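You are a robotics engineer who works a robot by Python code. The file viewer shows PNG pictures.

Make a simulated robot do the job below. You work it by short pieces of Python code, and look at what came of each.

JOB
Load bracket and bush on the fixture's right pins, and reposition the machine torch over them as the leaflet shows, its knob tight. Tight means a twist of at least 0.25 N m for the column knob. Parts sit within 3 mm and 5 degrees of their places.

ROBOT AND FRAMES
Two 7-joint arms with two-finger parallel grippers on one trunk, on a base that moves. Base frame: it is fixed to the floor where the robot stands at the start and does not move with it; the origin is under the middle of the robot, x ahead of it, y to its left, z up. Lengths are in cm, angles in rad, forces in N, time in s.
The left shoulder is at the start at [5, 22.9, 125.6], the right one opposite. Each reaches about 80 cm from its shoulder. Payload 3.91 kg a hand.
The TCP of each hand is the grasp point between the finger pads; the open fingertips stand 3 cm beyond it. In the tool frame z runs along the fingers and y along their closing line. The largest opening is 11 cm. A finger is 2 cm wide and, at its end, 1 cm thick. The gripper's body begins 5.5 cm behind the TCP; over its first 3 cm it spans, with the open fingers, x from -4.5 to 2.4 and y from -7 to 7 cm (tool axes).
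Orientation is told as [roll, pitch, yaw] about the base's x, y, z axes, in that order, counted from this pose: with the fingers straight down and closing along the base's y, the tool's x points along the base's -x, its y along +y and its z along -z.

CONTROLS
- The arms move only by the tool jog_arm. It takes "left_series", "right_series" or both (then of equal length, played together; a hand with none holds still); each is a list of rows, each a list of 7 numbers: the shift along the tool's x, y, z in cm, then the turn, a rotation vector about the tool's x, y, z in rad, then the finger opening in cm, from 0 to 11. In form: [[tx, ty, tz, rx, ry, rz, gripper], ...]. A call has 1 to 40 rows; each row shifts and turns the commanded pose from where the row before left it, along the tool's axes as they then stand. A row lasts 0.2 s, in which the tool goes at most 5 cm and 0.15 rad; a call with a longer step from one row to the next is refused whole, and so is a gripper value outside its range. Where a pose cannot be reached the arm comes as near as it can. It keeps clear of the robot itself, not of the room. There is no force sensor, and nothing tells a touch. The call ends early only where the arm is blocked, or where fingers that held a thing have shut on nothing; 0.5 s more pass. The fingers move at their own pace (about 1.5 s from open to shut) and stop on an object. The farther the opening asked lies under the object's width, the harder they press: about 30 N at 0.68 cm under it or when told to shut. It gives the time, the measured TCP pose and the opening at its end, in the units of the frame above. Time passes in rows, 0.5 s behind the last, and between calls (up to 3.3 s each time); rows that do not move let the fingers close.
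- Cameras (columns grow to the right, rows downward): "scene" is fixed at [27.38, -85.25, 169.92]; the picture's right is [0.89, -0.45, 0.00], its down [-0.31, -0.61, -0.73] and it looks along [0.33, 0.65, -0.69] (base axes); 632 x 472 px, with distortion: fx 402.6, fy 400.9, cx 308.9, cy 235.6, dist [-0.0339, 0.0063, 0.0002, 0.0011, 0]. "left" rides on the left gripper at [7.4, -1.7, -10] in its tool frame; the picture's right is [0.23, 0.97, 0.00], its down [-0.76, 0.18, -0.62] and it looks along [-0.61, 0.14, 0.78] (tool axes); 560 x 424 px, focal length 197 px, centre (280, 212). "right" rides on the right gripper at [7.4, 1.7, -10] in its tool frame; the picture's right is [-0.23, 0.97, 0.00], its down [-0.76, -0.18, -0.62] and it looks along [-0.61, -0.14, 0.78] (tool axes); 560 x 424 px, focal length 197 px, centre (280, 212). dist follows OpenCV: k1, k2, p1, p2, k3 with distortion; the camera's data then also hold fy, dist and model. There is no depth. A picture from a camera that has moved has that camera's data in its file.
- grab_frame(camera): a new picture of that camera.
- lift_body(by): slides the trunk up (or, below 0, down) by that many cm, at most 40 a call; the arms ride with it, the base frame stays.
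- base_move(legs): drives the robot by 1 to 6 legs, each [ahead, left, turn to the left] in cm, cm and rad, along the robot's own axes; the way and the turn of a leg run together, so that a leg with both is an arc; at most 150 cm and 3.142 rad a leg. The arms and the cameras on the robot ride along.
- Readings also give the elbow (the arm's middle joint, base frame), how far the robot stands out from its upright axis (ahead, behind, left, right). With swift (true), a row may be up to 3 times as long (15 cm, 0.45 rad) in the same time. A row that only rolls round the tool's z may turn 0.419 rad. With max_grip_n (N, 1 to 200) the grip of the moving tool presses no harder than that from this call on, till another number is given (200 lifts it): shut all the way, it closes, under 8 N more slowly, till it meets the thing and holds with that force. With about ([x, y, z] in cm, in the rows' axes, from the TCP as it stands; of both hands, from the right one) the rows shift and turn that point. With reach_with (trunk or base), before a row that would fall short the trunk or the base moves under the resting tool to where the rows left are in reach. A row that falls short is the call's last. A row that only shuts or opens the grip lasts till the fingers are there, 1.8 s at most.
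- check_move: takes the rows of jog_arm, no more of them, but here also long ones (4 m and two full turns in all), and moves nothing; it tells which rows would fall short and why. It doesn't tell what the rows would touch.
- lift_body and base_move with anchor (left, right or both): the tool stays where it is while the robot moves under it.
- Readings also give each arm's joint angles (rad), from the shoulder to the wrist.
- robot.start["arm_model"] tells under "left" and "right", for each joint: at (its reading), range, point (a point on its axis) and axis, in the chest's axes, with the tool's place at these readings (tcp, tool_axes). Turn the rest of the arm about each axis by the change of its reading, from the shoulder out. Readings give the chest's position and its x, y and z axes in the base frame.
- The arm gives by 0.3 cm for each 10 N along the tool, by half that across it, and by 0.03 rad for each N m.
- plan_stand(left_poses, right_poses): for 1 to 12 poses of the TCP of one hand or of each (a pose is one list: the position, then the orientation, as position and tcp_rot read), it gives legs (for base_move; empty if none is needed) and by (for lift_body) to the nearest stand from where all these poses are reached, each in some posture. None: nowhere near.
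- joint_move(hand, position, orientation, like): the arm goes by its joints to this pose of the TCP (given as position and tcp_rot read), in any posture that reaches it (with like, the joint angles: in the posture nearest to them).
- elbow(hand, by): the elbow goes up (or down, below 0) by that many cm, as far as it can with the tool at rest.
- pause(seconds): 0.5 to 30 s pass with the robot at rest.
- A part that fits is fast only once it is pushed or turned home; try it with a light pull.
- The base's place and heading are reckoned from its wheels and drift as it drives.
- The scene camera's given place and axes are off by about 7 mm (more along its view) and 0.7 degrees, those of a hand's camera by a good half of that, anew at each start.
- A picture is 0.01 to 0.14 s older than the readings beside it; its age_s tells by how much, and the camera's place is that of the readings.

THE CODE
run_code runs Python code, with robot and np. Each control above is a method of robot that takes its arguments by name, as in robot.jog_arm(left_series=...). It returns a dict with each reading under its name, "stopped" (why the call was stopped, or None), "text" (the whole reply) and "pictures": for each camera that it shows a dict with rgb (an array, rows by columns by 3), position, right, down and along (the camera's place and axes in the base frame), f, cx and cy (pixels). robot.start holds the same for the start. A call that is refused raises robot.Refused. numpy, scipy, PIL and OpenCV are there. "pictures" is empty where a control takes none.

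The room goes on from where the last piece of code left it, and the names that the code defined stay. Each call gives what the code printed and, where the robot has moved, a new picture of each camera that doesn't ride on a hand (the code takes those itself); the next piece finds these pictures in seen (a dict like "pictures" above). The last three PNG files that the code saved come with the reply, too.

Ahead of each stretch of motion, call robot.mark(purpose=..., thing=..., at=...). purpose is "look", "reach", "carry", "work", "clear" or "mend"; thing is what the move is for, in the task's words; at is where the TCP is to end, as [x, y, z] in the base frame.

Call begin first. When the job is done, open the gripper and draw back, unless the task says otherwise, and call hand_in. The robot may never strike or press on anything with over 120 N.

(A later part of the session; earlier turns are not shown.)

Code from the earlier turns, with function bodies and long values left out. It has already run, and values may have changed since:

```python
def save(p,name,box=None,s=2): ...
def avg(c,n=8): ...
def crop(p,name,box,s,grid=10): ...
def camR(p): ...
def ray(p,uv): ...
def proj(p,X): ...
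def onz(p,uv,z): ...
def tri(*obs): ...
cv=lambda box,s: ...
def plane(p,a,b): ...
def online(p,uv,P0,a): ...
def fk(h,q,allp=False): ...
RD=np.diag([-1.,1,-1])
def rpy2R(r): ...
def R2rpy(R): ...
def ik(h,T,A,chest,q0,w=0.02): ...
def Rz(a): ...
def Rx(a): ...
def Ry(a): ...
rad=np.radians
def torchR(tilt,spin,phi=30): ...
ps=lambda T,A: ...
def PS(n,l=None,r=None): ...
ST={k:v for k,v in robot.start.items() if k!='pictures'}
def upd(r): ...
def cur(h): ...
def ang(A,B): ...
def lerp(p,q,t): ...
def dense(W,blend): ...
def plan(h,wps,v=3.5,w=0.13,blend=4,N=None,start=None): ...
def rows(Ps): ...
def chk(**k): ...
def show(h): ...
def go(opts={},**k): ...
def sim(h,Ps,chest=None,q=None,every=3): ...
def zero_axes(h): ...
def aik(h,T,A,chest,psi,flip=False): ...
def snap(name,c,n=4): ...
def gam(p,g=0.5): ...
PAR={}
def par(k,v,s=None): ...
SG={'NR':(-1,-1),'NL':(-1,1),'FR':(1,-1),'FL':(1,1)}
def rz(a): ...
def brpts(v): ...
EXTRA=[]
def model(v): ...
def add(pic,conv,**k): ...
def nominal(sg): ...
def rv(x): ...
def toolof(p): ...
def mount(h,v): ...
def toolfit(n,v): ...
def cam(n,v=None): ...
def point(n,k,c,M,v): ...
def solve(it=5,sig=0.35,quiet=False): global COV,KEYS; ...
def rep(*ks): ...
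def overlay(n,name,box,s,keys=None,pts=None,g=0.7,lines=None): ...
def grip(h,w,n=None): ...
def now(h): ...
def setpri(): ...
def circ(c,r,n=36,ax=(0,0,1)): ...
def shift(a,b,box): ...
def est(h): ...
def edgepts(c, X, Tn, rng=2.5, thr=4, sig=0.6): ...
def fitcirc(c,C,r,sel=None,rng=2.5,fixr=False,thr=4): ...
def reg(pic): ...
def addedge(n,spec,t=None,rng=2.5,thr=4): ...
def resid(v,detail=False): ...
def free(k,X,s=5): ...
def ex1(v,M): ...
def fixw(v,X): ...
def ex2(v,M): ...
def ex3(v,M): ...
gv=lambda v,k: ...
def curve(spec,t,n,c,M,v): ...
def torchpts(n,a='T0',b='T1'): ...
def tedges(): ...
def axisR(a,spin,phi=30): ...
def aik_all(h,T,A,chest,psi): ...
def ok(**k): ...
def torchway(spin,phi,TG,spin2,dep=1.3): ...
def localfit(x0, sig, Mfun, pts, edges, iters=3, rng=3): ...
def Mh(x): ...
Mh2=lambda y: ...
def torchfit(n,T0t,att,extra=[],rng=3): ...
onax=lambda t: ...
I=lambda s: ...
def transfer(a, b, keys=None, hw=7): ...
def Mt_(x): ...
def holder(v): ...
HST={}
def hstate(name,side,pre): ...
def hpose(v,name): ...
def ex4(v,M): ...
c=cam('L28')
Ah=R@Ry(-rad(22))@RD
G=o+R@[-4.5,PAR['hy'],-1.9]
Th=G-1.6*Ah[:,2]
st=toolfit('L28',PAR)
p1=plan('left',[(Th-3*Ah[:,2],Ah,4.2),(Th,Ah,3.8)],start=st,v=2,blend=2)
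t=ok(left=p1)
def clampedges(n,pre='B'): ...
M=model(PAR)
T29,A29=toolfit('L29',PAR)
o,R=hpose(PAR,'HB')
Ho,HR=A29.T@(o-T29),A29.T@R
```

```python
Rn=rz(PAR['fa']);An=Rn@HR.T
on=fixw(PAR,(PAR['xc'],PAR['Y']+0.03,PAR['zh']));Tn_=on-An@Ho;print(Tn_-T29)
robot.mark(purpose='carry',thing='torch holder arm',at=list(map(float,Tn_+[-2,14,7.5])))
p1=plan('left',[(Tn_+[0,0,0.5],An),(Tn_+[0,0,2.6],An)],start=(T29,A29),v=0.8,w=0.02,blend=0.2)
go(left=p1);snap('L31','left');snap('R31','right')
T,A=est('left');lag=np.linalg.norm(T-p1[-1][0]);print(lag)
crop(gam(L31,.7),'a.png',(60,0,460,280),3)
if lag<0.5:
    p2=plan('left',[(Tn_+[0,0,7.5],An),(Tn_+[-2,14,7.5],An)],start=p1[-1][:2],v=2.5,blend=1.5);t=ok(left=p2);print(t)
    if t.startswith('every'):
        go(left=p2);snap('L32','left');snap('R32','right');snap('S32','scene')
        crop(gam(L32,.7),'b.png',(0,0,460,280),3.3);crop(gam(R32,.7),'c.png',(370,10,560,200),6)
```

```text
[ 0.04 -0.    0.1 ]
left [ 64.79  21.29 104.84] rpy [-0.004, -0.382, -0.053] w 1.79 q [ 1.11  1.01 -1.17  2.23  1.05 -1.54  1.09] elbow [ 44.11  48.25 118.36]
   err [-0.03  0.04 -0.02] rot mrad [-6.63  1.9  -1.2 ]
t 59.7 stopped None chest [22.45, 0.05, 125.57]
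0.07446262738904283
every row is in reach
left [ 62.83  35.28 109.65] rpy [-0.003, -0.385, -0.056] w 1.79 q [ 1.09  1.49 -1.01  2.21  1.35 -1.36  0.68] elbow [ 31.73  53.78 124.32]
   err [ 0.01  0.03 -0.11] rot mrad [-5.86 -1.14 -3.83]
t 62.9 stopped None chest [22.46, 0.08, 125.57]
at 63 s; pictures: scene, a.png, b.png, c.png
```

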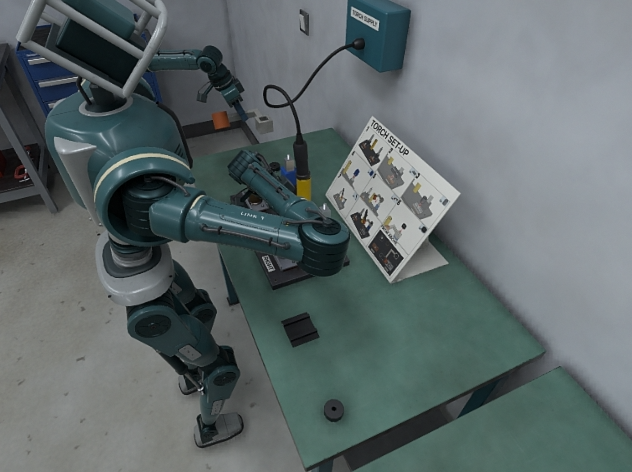

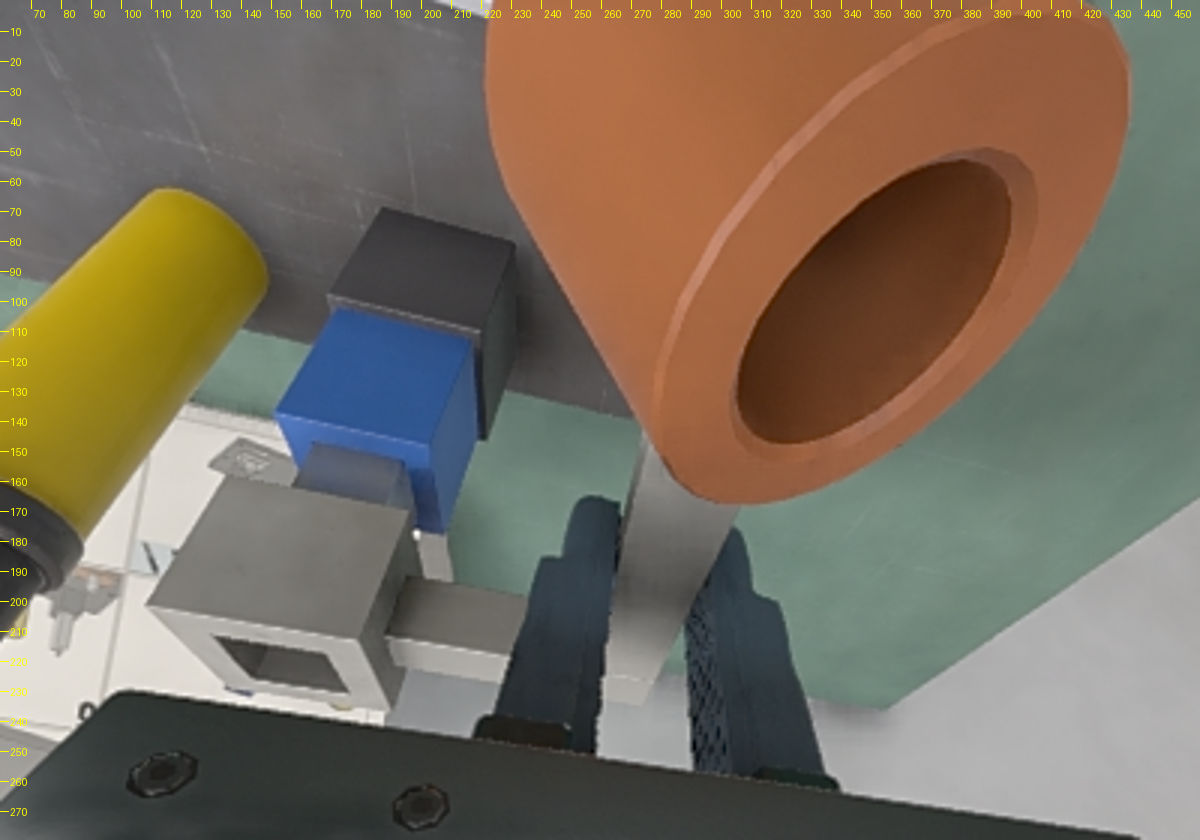

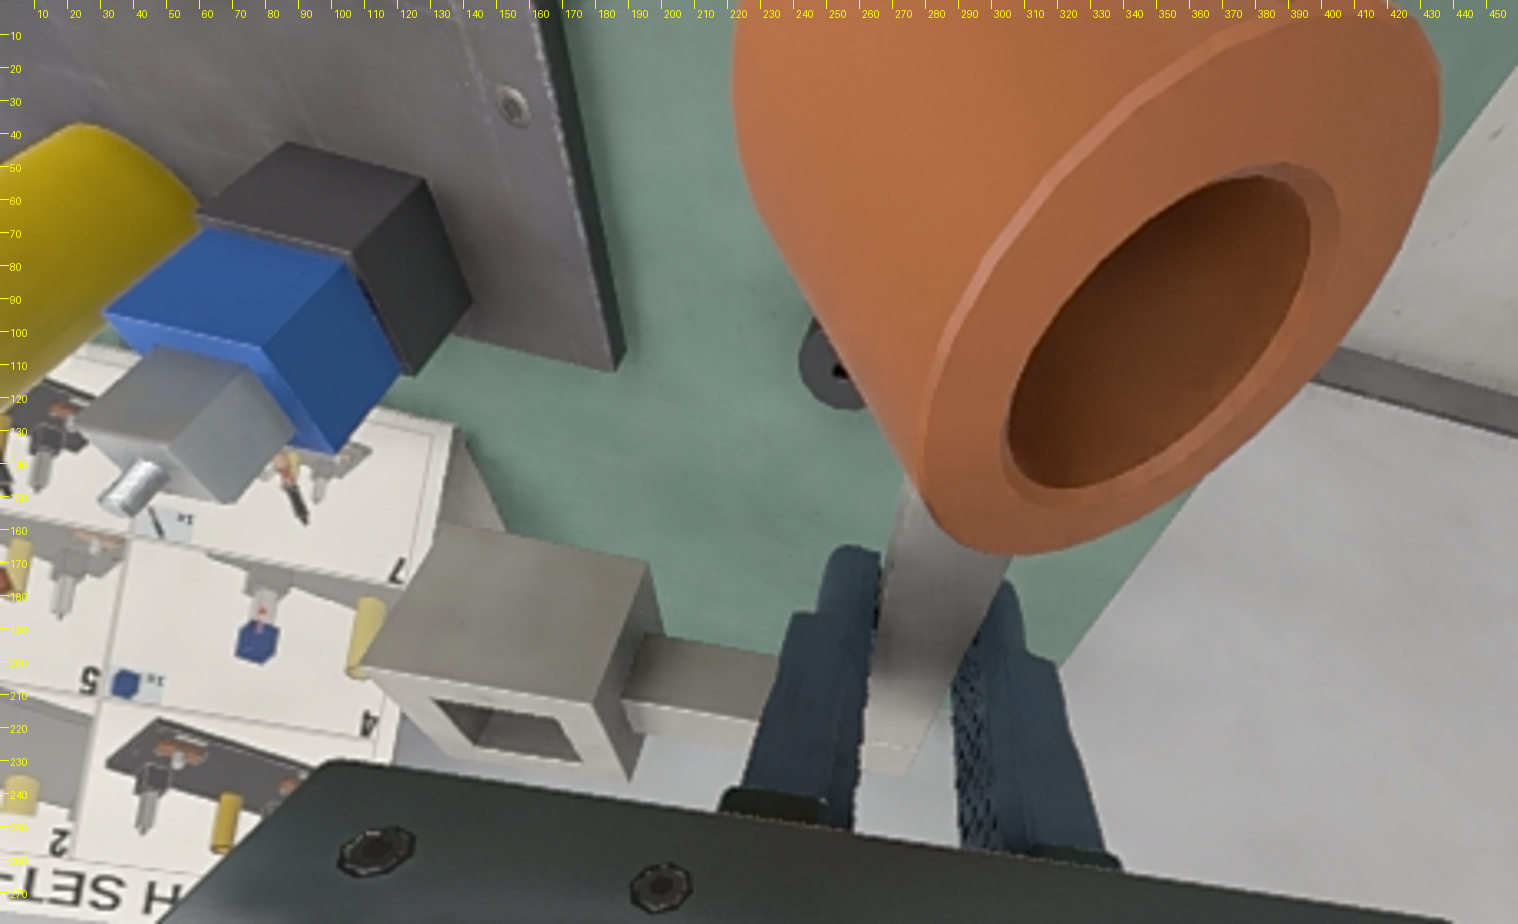

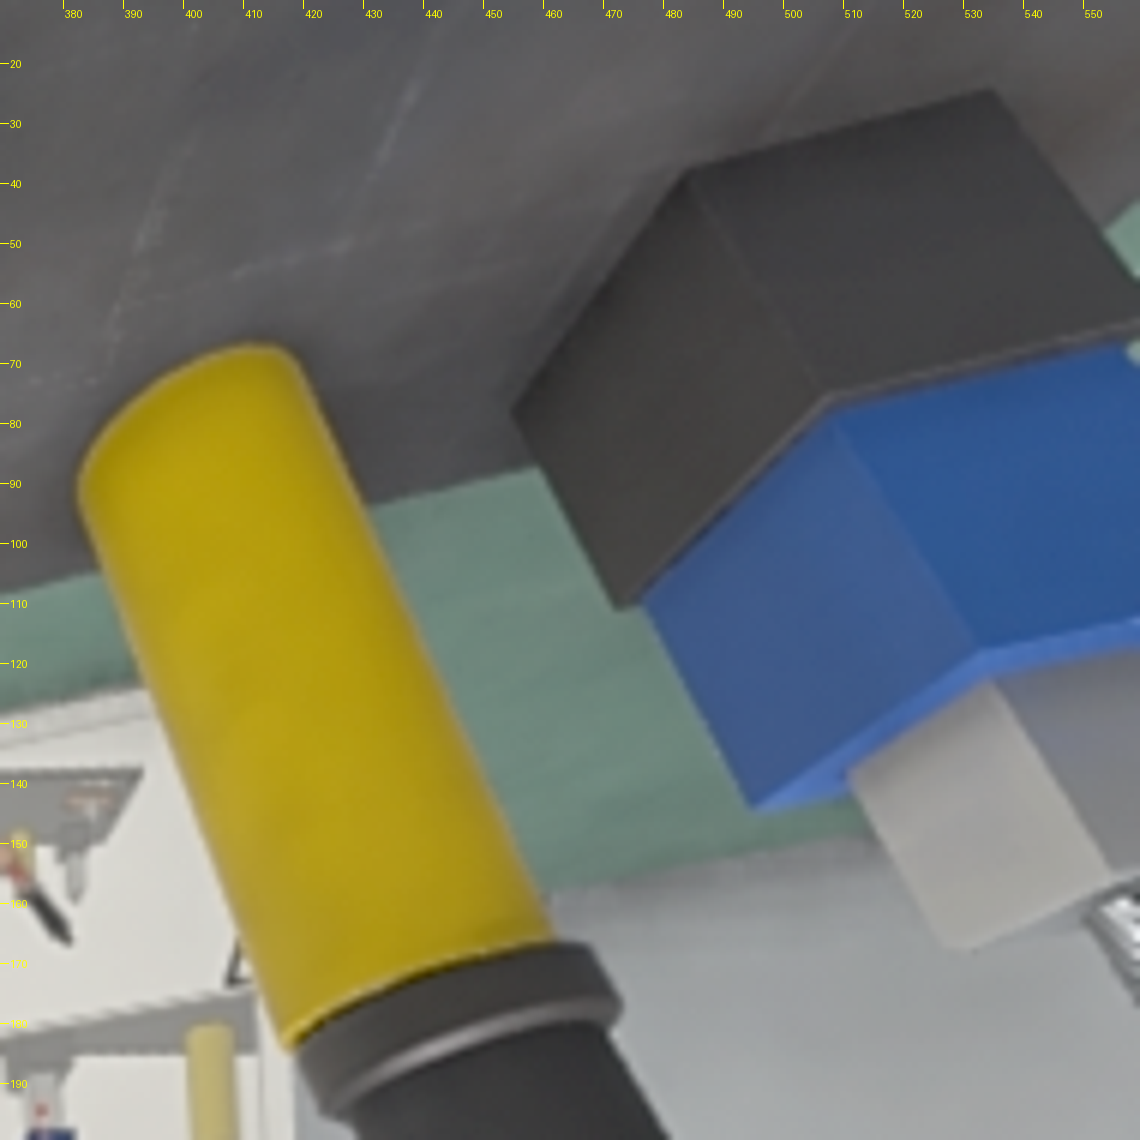

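```python
add('L32',cv((0,0),3.3),LbbNR=(288,140),LbbNL=(426,178),LbbFL=(474,300),LbtNR=(192,213),LbtNL=(351,254),LbtFL=(414,378),cFL=(616,373),cbFL=(627,348),scrL=(512,107),spbNR=(204,228),spbNL=(346,264),sptNR=(101,311),sptNL=(262,347),sptFL=(334,456),LctNR=(71,420),LctNL=(163,441),LctFL=(229,506),studL=(117,505))
add('L31',cv((60,0),3),LbbNR=(382,207),LbbNL=(516,242),LbtNR=(327,295),LbtNL=(479,332),LbtFL=(485,442),spbNR=(338,308),spbNL=(471,340),sptNR=(275,412),sptNL=(428,445),sptFL=(444,535))
setpri();solve(4);M=model(PAR);rep('sdx','sdy','sda','hsp','zsp','zb','hc','fa')
FY=PAR['fa'];As=Rz(FY)@Ry(-rad(42))@RD
Gs=fixw(PAR,(PAR['xc'],PAR['Y'],8.6));Ts=Gs-1.6*As[:,2];print(Ts)
st=est('right')
p1=plan('right',[(Ts-8.5*As[:,2]+[-1,0,0],As,6.6),(Ts-5.5*As[:,2],As,6.6)],start=st,blend=2.5,v=3)
Tr=fixw(PAR,(PAR['xc'],-PAR['Y'],8.6))-1.6*As[:,2]
t=ok(right=p1+[(X,As,4) for X in [Ts,Ts+[0,0,11.8],Ts+[-7,-3,11.8],Tr+[-6,9,11.8],Tr+[0,0,11.5],Tr]]);print(t,len(p1))
if t.startswith('every'):
    robot.mark(purpose='reach',thing='blue spacer',at=list(map(float,Ts)))
    go(right=p1);snap('R33','right')
    lk=[k for k in M if k[:3] in('Lbb','Lbt','Lct','spb','spt','stu','scr','cFL','tub')]
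    overlay('R33','a.png',(100,0,460,270),4.2,g=.7,keys=lk)
```

```text
rms 0.328 outliers [('R2', 'scrL', array([1.44, 0.05])), ('R2', 'slbFR', array([-0.44,  1.17])), ('R2', 'studL', array([0.94, 1.13])), ('L2', 'f_mp', array([-0.28,  1.26])), ('R17', 'cbNR', array([-0.16,  1.2 ])), ('L27', 'RctFL', array([-1.55,  0.38])), ('L27', 'BsltFR', array([ 1.35, -0.12])), ('L28', 'BslbNR', array([-1.14, -0.16])), ('L29', 'BslbNR', array([-1.37, -0.17])), ('L32', 'spbNR', array([ 1.36, -0.39])), ('L32', 'LctNL', array([1.79, 0.5 ]))]
sdx=0.096(0.014) sdy=-0.077(0.016) sda=-0.012(0.004) hsp=2.073(0.008) zsp=10.379(0.026) zb=5.439(0.011) hc=1.211(0.008) fa=-0.056(0.001)
[68.36 12.53 97.83]
every row is in reach 13
right [ 64.68  12.88 101.93] rpy [0.0, -0.739, -0.059] w 6.58 q [ 1.41 -0.17 -1.74  1.62  0.7  -1.67  1.89] elbow [ 57.51 -15.39 120.47]
   err [-0.01  0.14  0.01] rot mrad [-0.34 -5.95 -3.01]
t 65.7 stopped None chest [22.57, 0.04, 125.43]
at 66 s; pictures: scene, a.png
```

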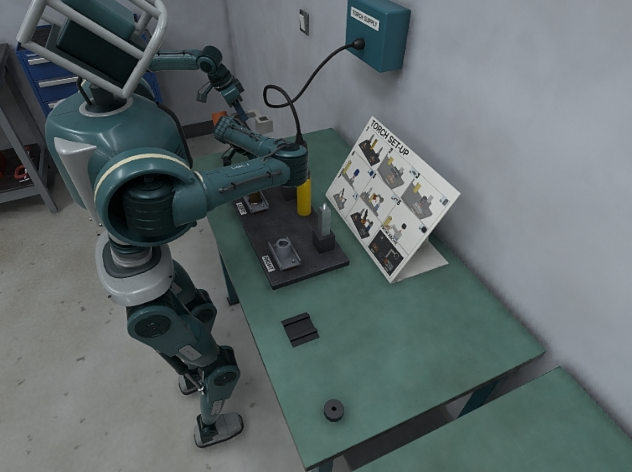

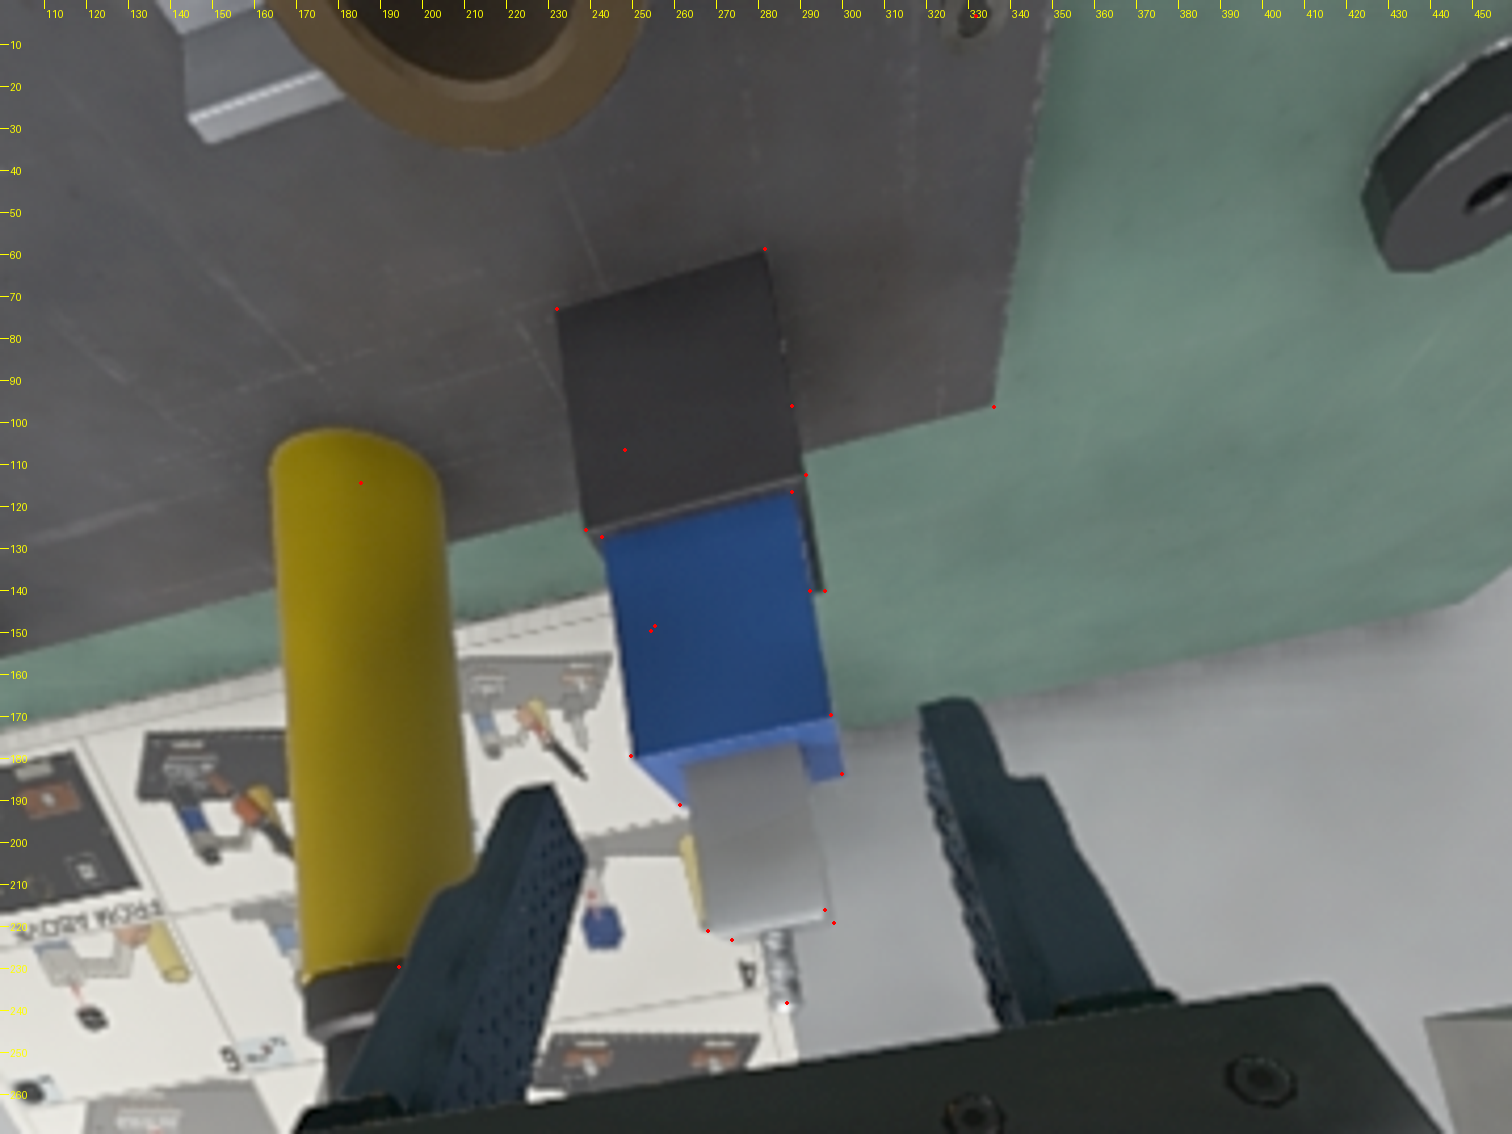

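```python
add('R33',cv((100,0),4.2),LbbNR=(556,311),LbbNL=(768,249),LbtNR=(583,531),LbtNL=(805,473),LbtFL=(825,592),cFL=(994,405),spbNR=(603,539),spbNL=(794,491),sptNR=(632,757),sptNL=(832,715),sptFL=(843,777),LctNR=(702,929),LctNL=(827,907),studL=(786,1003),scrL=(968,20))
setpri();solve(3);M=model(PAR);st=toolfit('R33',PAR)
Gs=fixw(PAR,(PAR['xc'],PAR['Y']-0.02,8.6));Ts=Gs-1.6*As[:,2]
p1=plan('right',[(Ts-3*As[:,2],As,6.3),(Ts,As,6.0)],start=st,blend=2,v=1.8);t=ok(right=p1);print(t)
if t.startswith('every'):
    go(right=p1);snap('R34','right');snap('L34','left')
    overlay('R34','a.png',(130,40,430,280),4.5,g=.7,keys=lk);save(gam(L34,.7),'b.png',(0,0,300,300),3)
```

```text
rms 0.331 outliers [('S0', 'RctNR', array([-0.08,  1.12])), ('R2', 'scrL', array([1.38, 0.13])), ('R2', 'slbFR', array([-0.46,  1.14])), ('R2', 'studL', array([0.95, 1.12])), ('L2', 'f_mp', array([-0.26,  1.22])), ('R17', 'cbNR', array([-0.19,  1.2 ])), ('L27', 'RctFL', array([-1.3 ,  0.35])), ('L27', 'BsltFR', array([ 1.37, -0.13])), ('L29', 'BslbNR', array([-1.27, -0.18])), ('L32', 'spbNR', array([ 1.41, -0.43])), ('L32', 'LctNL', array([1.81, 0.32])), ('R33', 'LctNR', array([1.34, 0.17])), ('R33', 'scrL', array([ 1.25, -0.46]))]
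every row is in reach
right [68.46 12.24 97.76] rpy [0.001, -0.732, -0.059] w 6.0 q [ 1.35 -0.15 -1.79  1.48  0.64 -1.53  1.83] elbow [ 56.95 -16.59 118.47]
   err [ 0.09 -0.27 -0.07] rot mrad [ 0.8   0.99 -2.34]
t 67.3 stopped None chest [22.58, 0.04, 125.43]
at 67 s; pictures: scene, a.png, b.png
```

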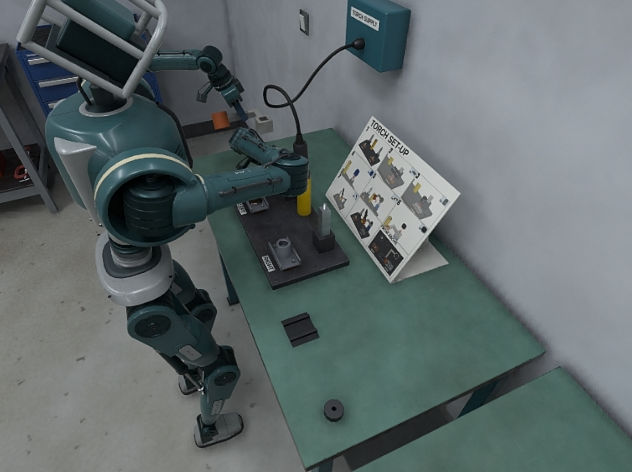

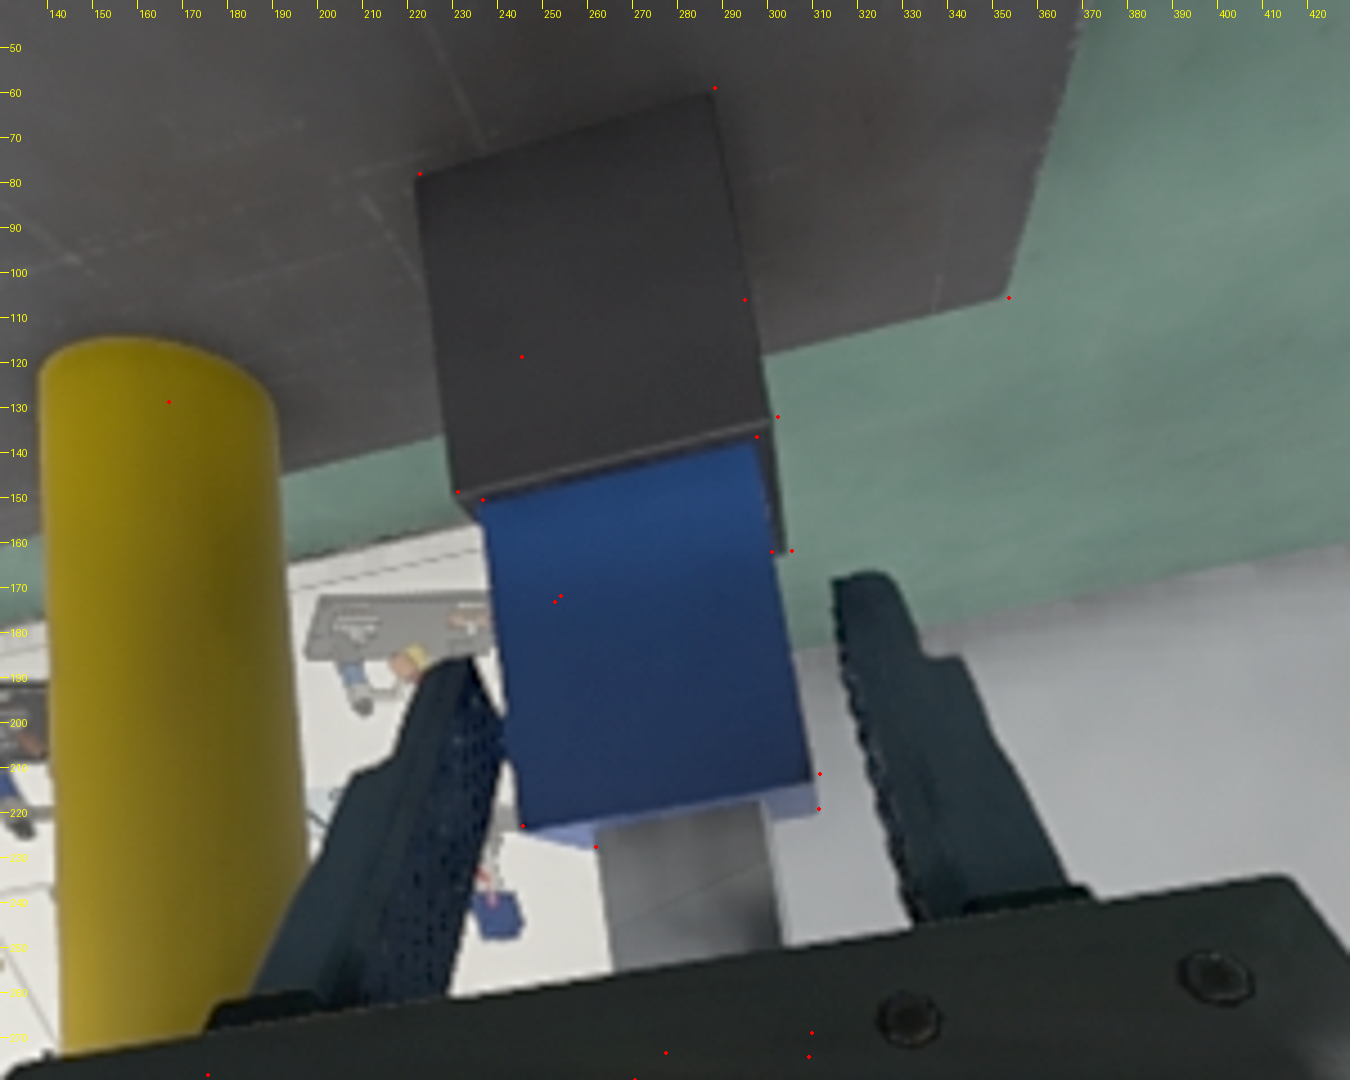

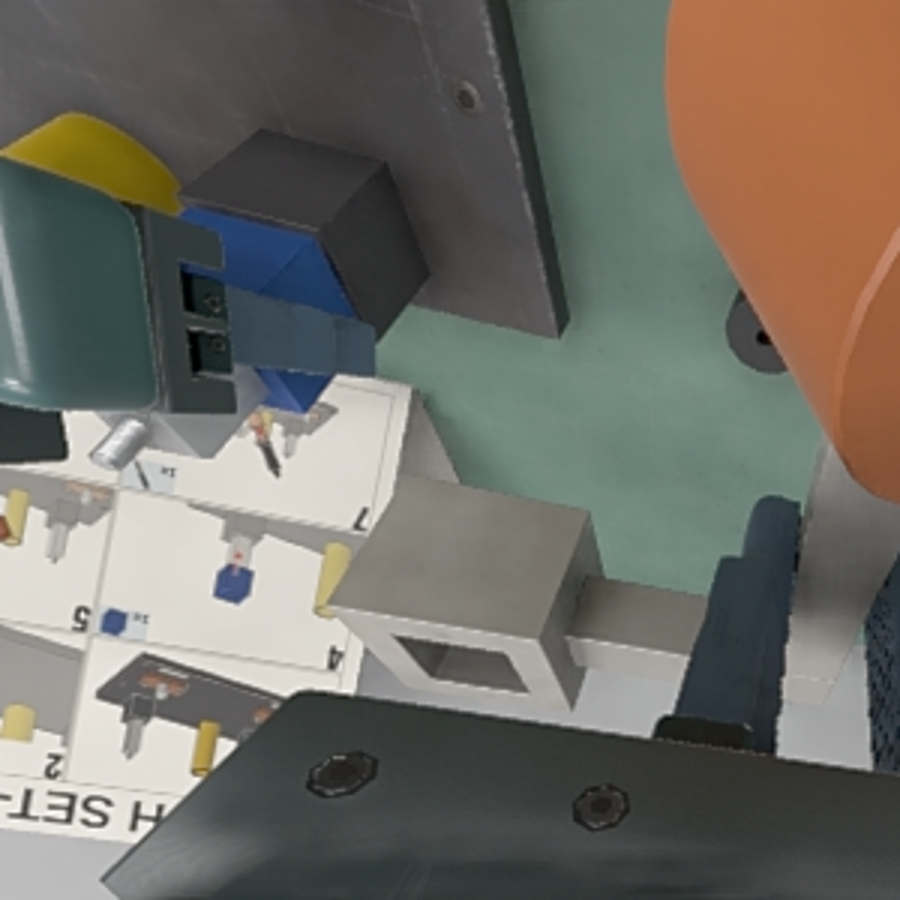

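```python
add('R34',cv((130,40),4.5),LbbNR=(414,177),LbbNL=(712,90),LbtNR=(451,495),LbtNL=(772,420),LbtFL=(788,554),cFL=(1005,296),spbNR=(479,504),spbNL=(754,441),sptNR=(520,831),sptNL=(814,780),sptFL=(819,813))
addedge('R34',('c','tubeb','rt'),rad(140)+np.linspace(-1.3,1.3,7),rng=2)
setpri();solve(3);M=model(PAR);T34,A34=toolfit('R34',PAR);print(T34-Ts)
sc=(M['spbNR']+M['spbFL'])/2;So=A34.T@(sc-T34);print('spacer bottom centre in tool',So);So[1]=0
grip('right',0,200);snap('R35','right')
colL=fixw(PAR,(PAR['xc'],PAR['Y'],PAR['zb']));Tc=colL-As@So;print(Tc-T34)
if 3.7<ST['right_grip_width']<4.5:
    robot.mark(purpose='carry',thing='blue spacer',at=list(map(float,Tr)))
    p1=plan('right',[(Tc+[0,0,0.8],As),(Tc+[0,0,11.8],As)],start=(T34,A34),v=1.5,blend=0.4);t=ok(right=p1);print(t)
    if t.startswith('every'):
        go(right=p1);snap('R36','right');snap('L36','left')
        crop(gam(R36,.7),'a.png',(130,0,430,280),4.5);save(gam(L36,.7),'b.png',(0,0,300,300),3)
```

```text
rms 0.33 outliers [('S0', 'RctNR', array([-0.08,  1.12])), ('R2', 'scrL', array([1.38, 0.12])), ('R2', 'slbFR', array([-0.46,  1.14])), ('R2', 'studL', array([0.96, 1.13])), ('L2', 'f_mp', array([-0.25,  1.22])), ('R17', 'cbNR', array([-0.19,  1.2 ])), ('L27', 'RctFL', array([-1.31,  0.34])), ('L27', 'BsltFR', array([ 1.38, -0.12])), ('L29', 'BslbNR', array([-1.26, -0.18])), ('L32', 'spbNR', array([ 1.52, -0.37])), ('L32', 'LctNL', array([1.78, 0.3 ])), ('R33', 'LctNR', array([1.3 , 0.16])), ('R33', 'scrL', array([ 1.19, -0.46]))]
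[ 0.06 -0.19 -0.09]
spacer bottom centre in tool [2.04 0.15 3.9 ]
right [68.41 12.36 97.81] rpy [0.003, -0.733, -0.058] w 4.17 q [ 1.35 -0.15 -1.79  1.48  0.64 -1.53  1.83] elbow [ 56.95 -16.59 118.47]
t 68.5 None
[-0.09  0.21 -0.  ]
every row is in reach
right [ 68.42  12.37 109.67] rpy [0.004, -0.731, -0.057] w 4.17 q [ 1.53 -0.13 -1.59  1.57  0.81 -1.68  1.73] elbow [ 57.81 -17.06 124.59]
   err [ 0.07 -0.15  0.13] rot mrad [3.09 1.87 1.66]
t 70.8 stopped None chest [22.47, 0.1, 125.67]
at 71 s; pictures: scene, a.png, b.png
```

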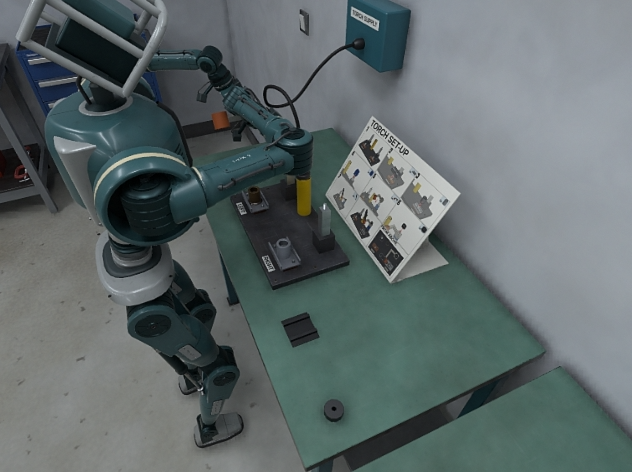

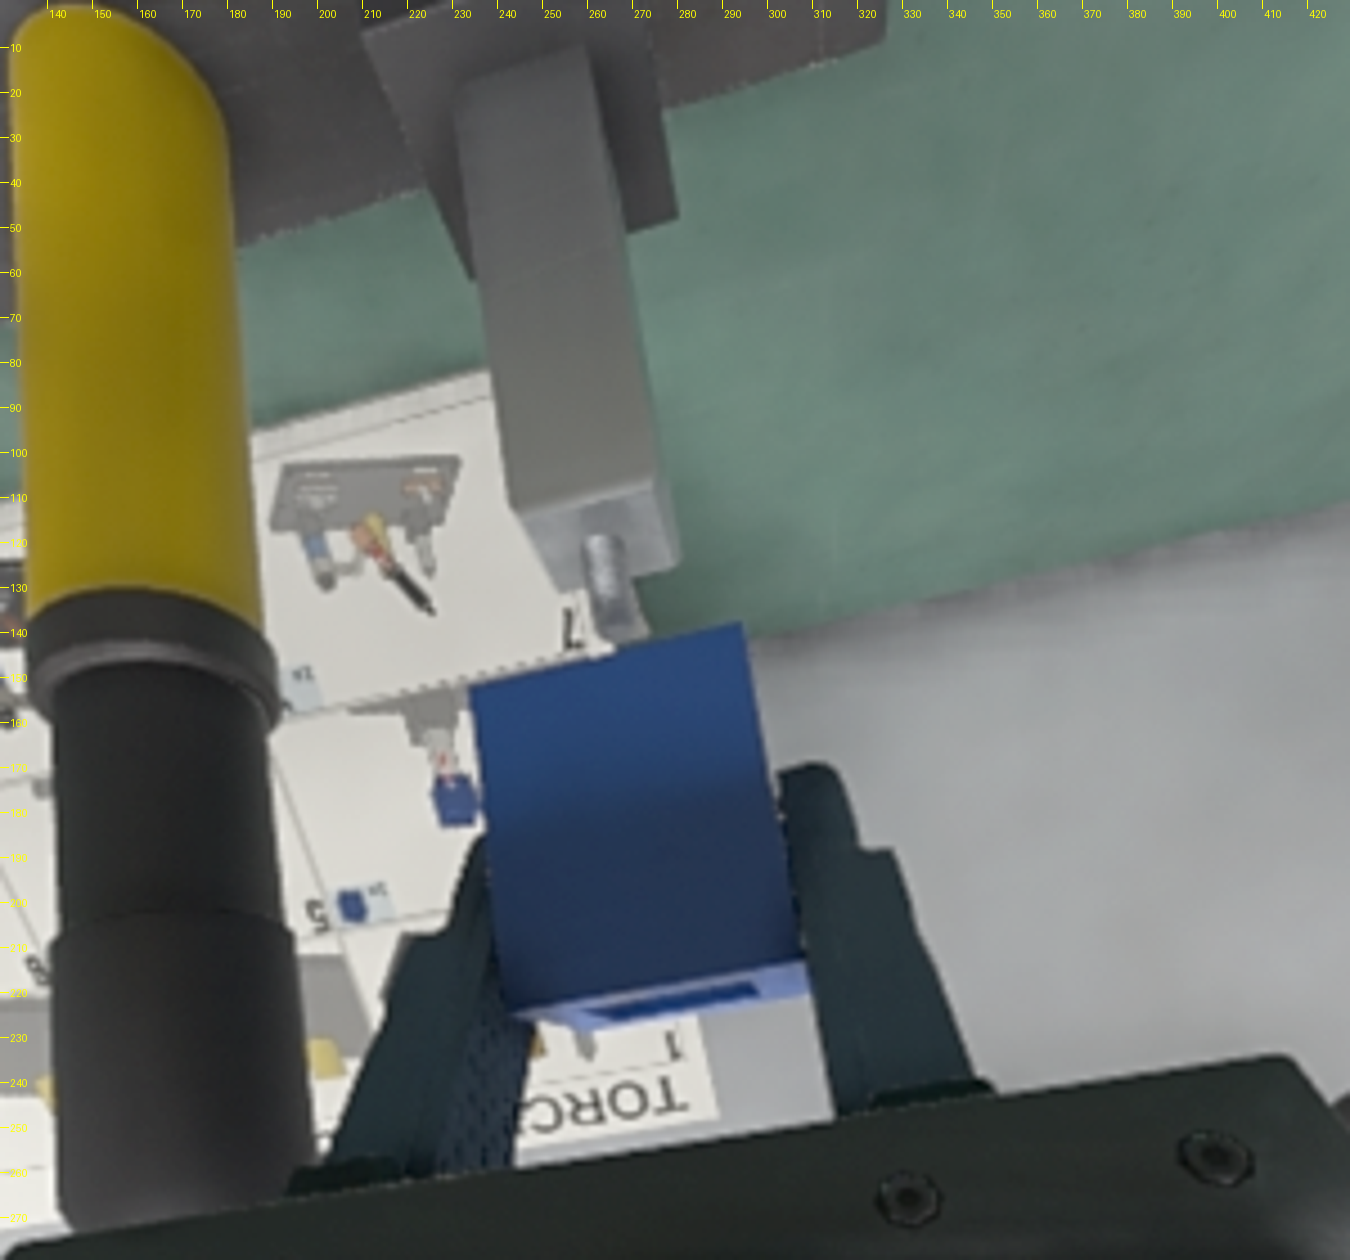

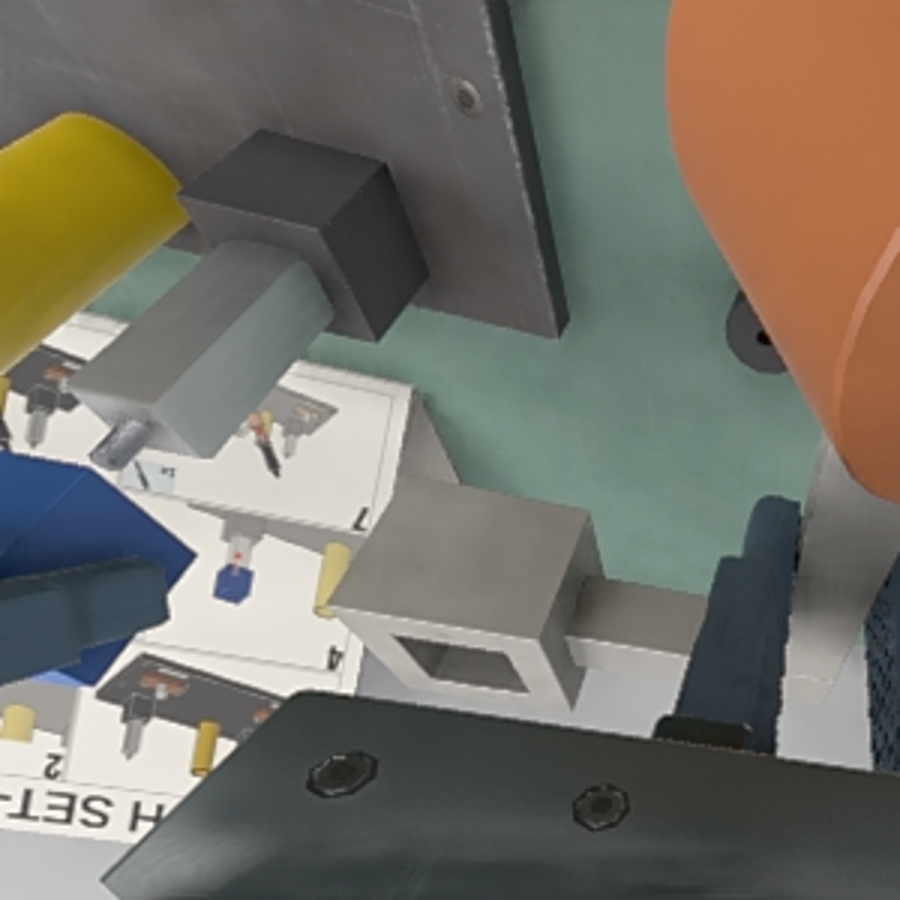

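```python
add('R36',cv((130,0),4.5),LbtNR=(358,35),LbtFL=(681,217),LbtFR=(470,281),cFL=(886,42),LctNR=(515,513),LctNL=(661,475),LctFL=(680,569),LcbNR=(450,85),LcbNL=(585,42))
setpri();solve(3);M=model(PAR);st=toolfit('R36',PAR)
colR=fixw(PAR,(PAR['xc'],-PAR['Y'],PAR['zb']));Tr=colR-As@So
p1=plan('right',[(st[0]+[-7,-1,0.3],As),(Tr+[-5.2,6,12.1],As),(Tr+[0,0,11.5],As)],start=st,blend=[3.5,4],v=3);t=ok(right=p1);print(t)
if t.startswith('every'):
    robot.mark(purpose='carry',thing='blue spacer',at=list(map(float,Tr)))
    go(right=p1);snap('R37','right');snap('S37','scene')
    rk=[k for k in M if k[:3] in('Rbb','Rbt','Rct','Rcb','stu','scr','cFR')]
    overlay('R37','a.png',(170,0,370,240),5.5,g=.7,keys=rk)
```

```text
rms 0.332 outliers [('S0', 'RctNR', array([-0.09,  1.11])), ('R2', 'scrL', array([1.38, 0.11])), ('R2', 'slbFR', array([-0.46,  1.14])), ('R2', 'studL', array([0.95, 1.13])), ('L2', 'f_mp', array([-0.26,  1.21])), ('R17', 'cbNR', array([-0.2 ,  1.19])), ('L27', 'RctFL', array([-1.23,  0.41])), ('L27', 'BsltFR', array([ 1.39, -0.12])), ('L29', 'BslbNR', array([-1.26, -0.18])), ('L32', 'spbNR', array([ 1.54, -0.38])), ('L32', 'LctNL', array([1.75, 0.32])), ('R33', 'LctNR', array([1.26, 0.25])), ('R33', 'scrL', array([ 1.17, -0.44])), ('R36', 'LctFL', array([ 0.61, -1.12]))]
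every row is in reach
right [ 66.95 -13.53 109.24] rpy [-0.009, -0.734, -0.046] w 4.17 q [ 1.66  0.74 -1.75  2.3   0.8  -1.5   1.68] elbow [ 51.54 -42.4  127.48]
   err [ 0.07 -0.1  -0.  ] rot mrad [-6.73 -0.62  3.97]
t 73.8 stopped None chest [22.48, 0.09, 125.64]
at 74 s; pictures: scene, a.png
```

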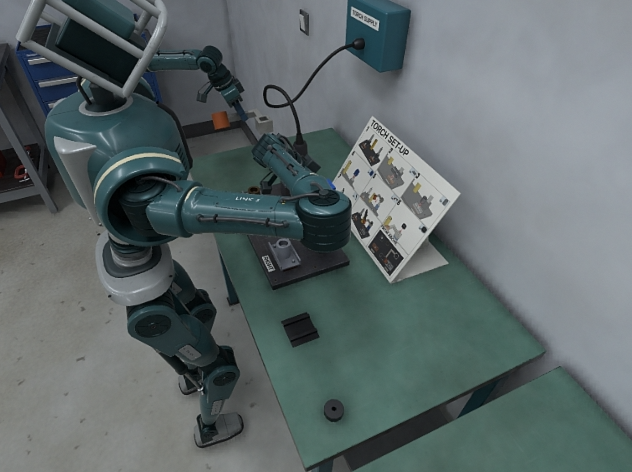

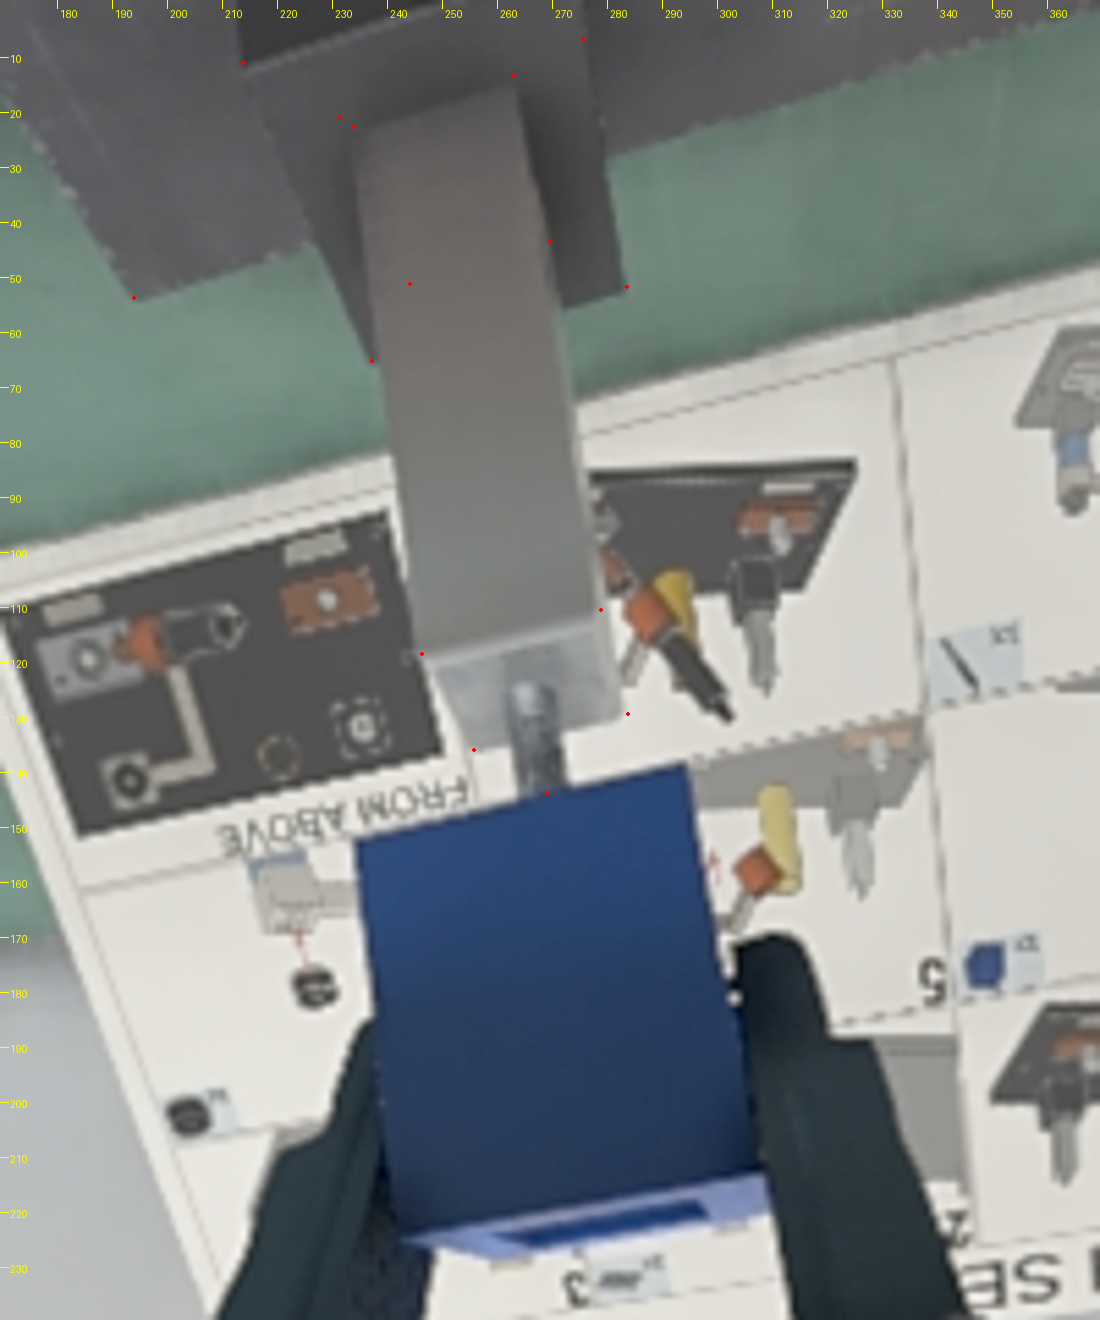

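```python
c_=cv((170,0),5.5)
add('R37',c_,RbtNR=(242,72),RbtFL=(628,292),RbtFR=(371,367),cFR=(134,304),RctNR=(417,660),RctNL=(599,615),RctFL=(624,717),RcbNR=(351,130),RcbNL=(516,81))
addedge('R37',('l','RcbNR','RctNR'),np.linspace(.5,.95,6),rng=2)
setpri();solve(3);M=model(PAR);c=cam('R37');T,A=c['T'],c['A']
SR=A34.T@rz(PAR['fa'])
def Ms(x):
    R=A@rv([0,x[3],0])@As.T@rz(PAR['fa']);o=T+A@(So+x[:3]);h=2.08;H=PAR['zsp']-PAR['zb']
    return {'bR':o+R@[-h,-h,0],'bL':o+R@[-h,h,0],'tR':o+R@[-h,-h,H],'tL':o+R@[-h,h,H],'o':o,'z':R[:,2]}
x=localfit(np.zeros(4),np.array([.04,.1,.04,.005]),Ms,[('R37','bR',c_(353,839)),('R37','bL',c_(688,761)),('R37','tR',c_(398,1237)),('R37','tL',c_(766,1171))],[],1)
colR=fixw(PAR,(PAR['xc'],-PAR['Y'],PAR['zb']));print(Ms(x)['o']-colR,Ms(x)['z']*1000)
So2=So+x[:3];Tr=colR-As@So2
p1=plan('right',[(Tr+[0,0,10],As),(Tr+[0,0,7.2],As)],start=(T,A),v=0.8,w=0.02,blend=0.4)
go(right=p1);T,A=est('right');lag=T[2]-p1[-1][0][2];print(lag);snap('R38','right')
if abs(lag)<0.3 and np.abs(shift(R37,R38,(250,205,305,228))).max()<1.5:
    go(right=plan('right',[(Tr-[0,0,0.12],As)],start=p1[-1][:2],v=1.4));snap('R39','right')
    overlay('R39','a.png',(130,40,430,280),4.5,g=.7,keys=rk)
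else:overlay('R38','a.png',(130,0,430,280),4.5,g=.7,keys=rk)
```

```text
rms 0.331 outliers [('S0', 'RctNR', array([-0.09,  1.12])), ('R2', 'scrL', array([1.4, 0.1])), ('R2', 'slbFR', array([-0.46,  1.14])), ('R2', 'studL', array([0.96, 1.13])), ('L2', 'f_mp', array([-0.25,  1.21])), ('R17', 'cbNR', array([-0.19,  1.2 ])), ('L27', 'BsltFR', array([ 1.38, -0.12])), ('L29', 'BslbNR', array([-1.26, -0.18])), ('L32', 'spbNR', array([ 1.53, -0.38])), ('L32', 'LctNL', array([1.77, 0.28])), ('R33', 'LctNR', array([1.14, 0.24])), ('R33', 'scrL', array([ 1.17, -0.45]))]
fit [0.0112, 0.0185, 0.0117, -0.004] sd [0.0205, 0.0144, 0.0295, 0.0053] med 0.24 max 0.55 12
[-0.03 -0.02 11.45] [ -3.77   7.65 999.96]
right [ 66.84 -13.5  105.05] rpy [0.001, -0.742, -0.06] w 4.17 q [ 1.56  0.73 -1.81  2.28  0.66 -1.47  1.73] elbow [ 51.59 -42.3  125.05]
   err [-0.04 -0.04  0.09] rot mrad [ 0.22 -8.99 -3.34]
t 75.9 stopped None chest [22.5, 0.07, 125.64]
0.16477560953366321
right [ 66.84 -13.46  97.84] rpy [0.003, -0.739, -0.06] w 4.17 q [ 1.41  0.69 -1.92  2.19  0.45 -1.39  1.8 ] elbow [ 51.85 -41.48 120.89]
   err [-0.04 -0.    0.2 ] rot mrad [ 1.87 -6.08 -1.99]
t 77.5 stopped None chest [22.54, -0.04, 125.64]
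at 78 s; pictures: scene, a.png
```

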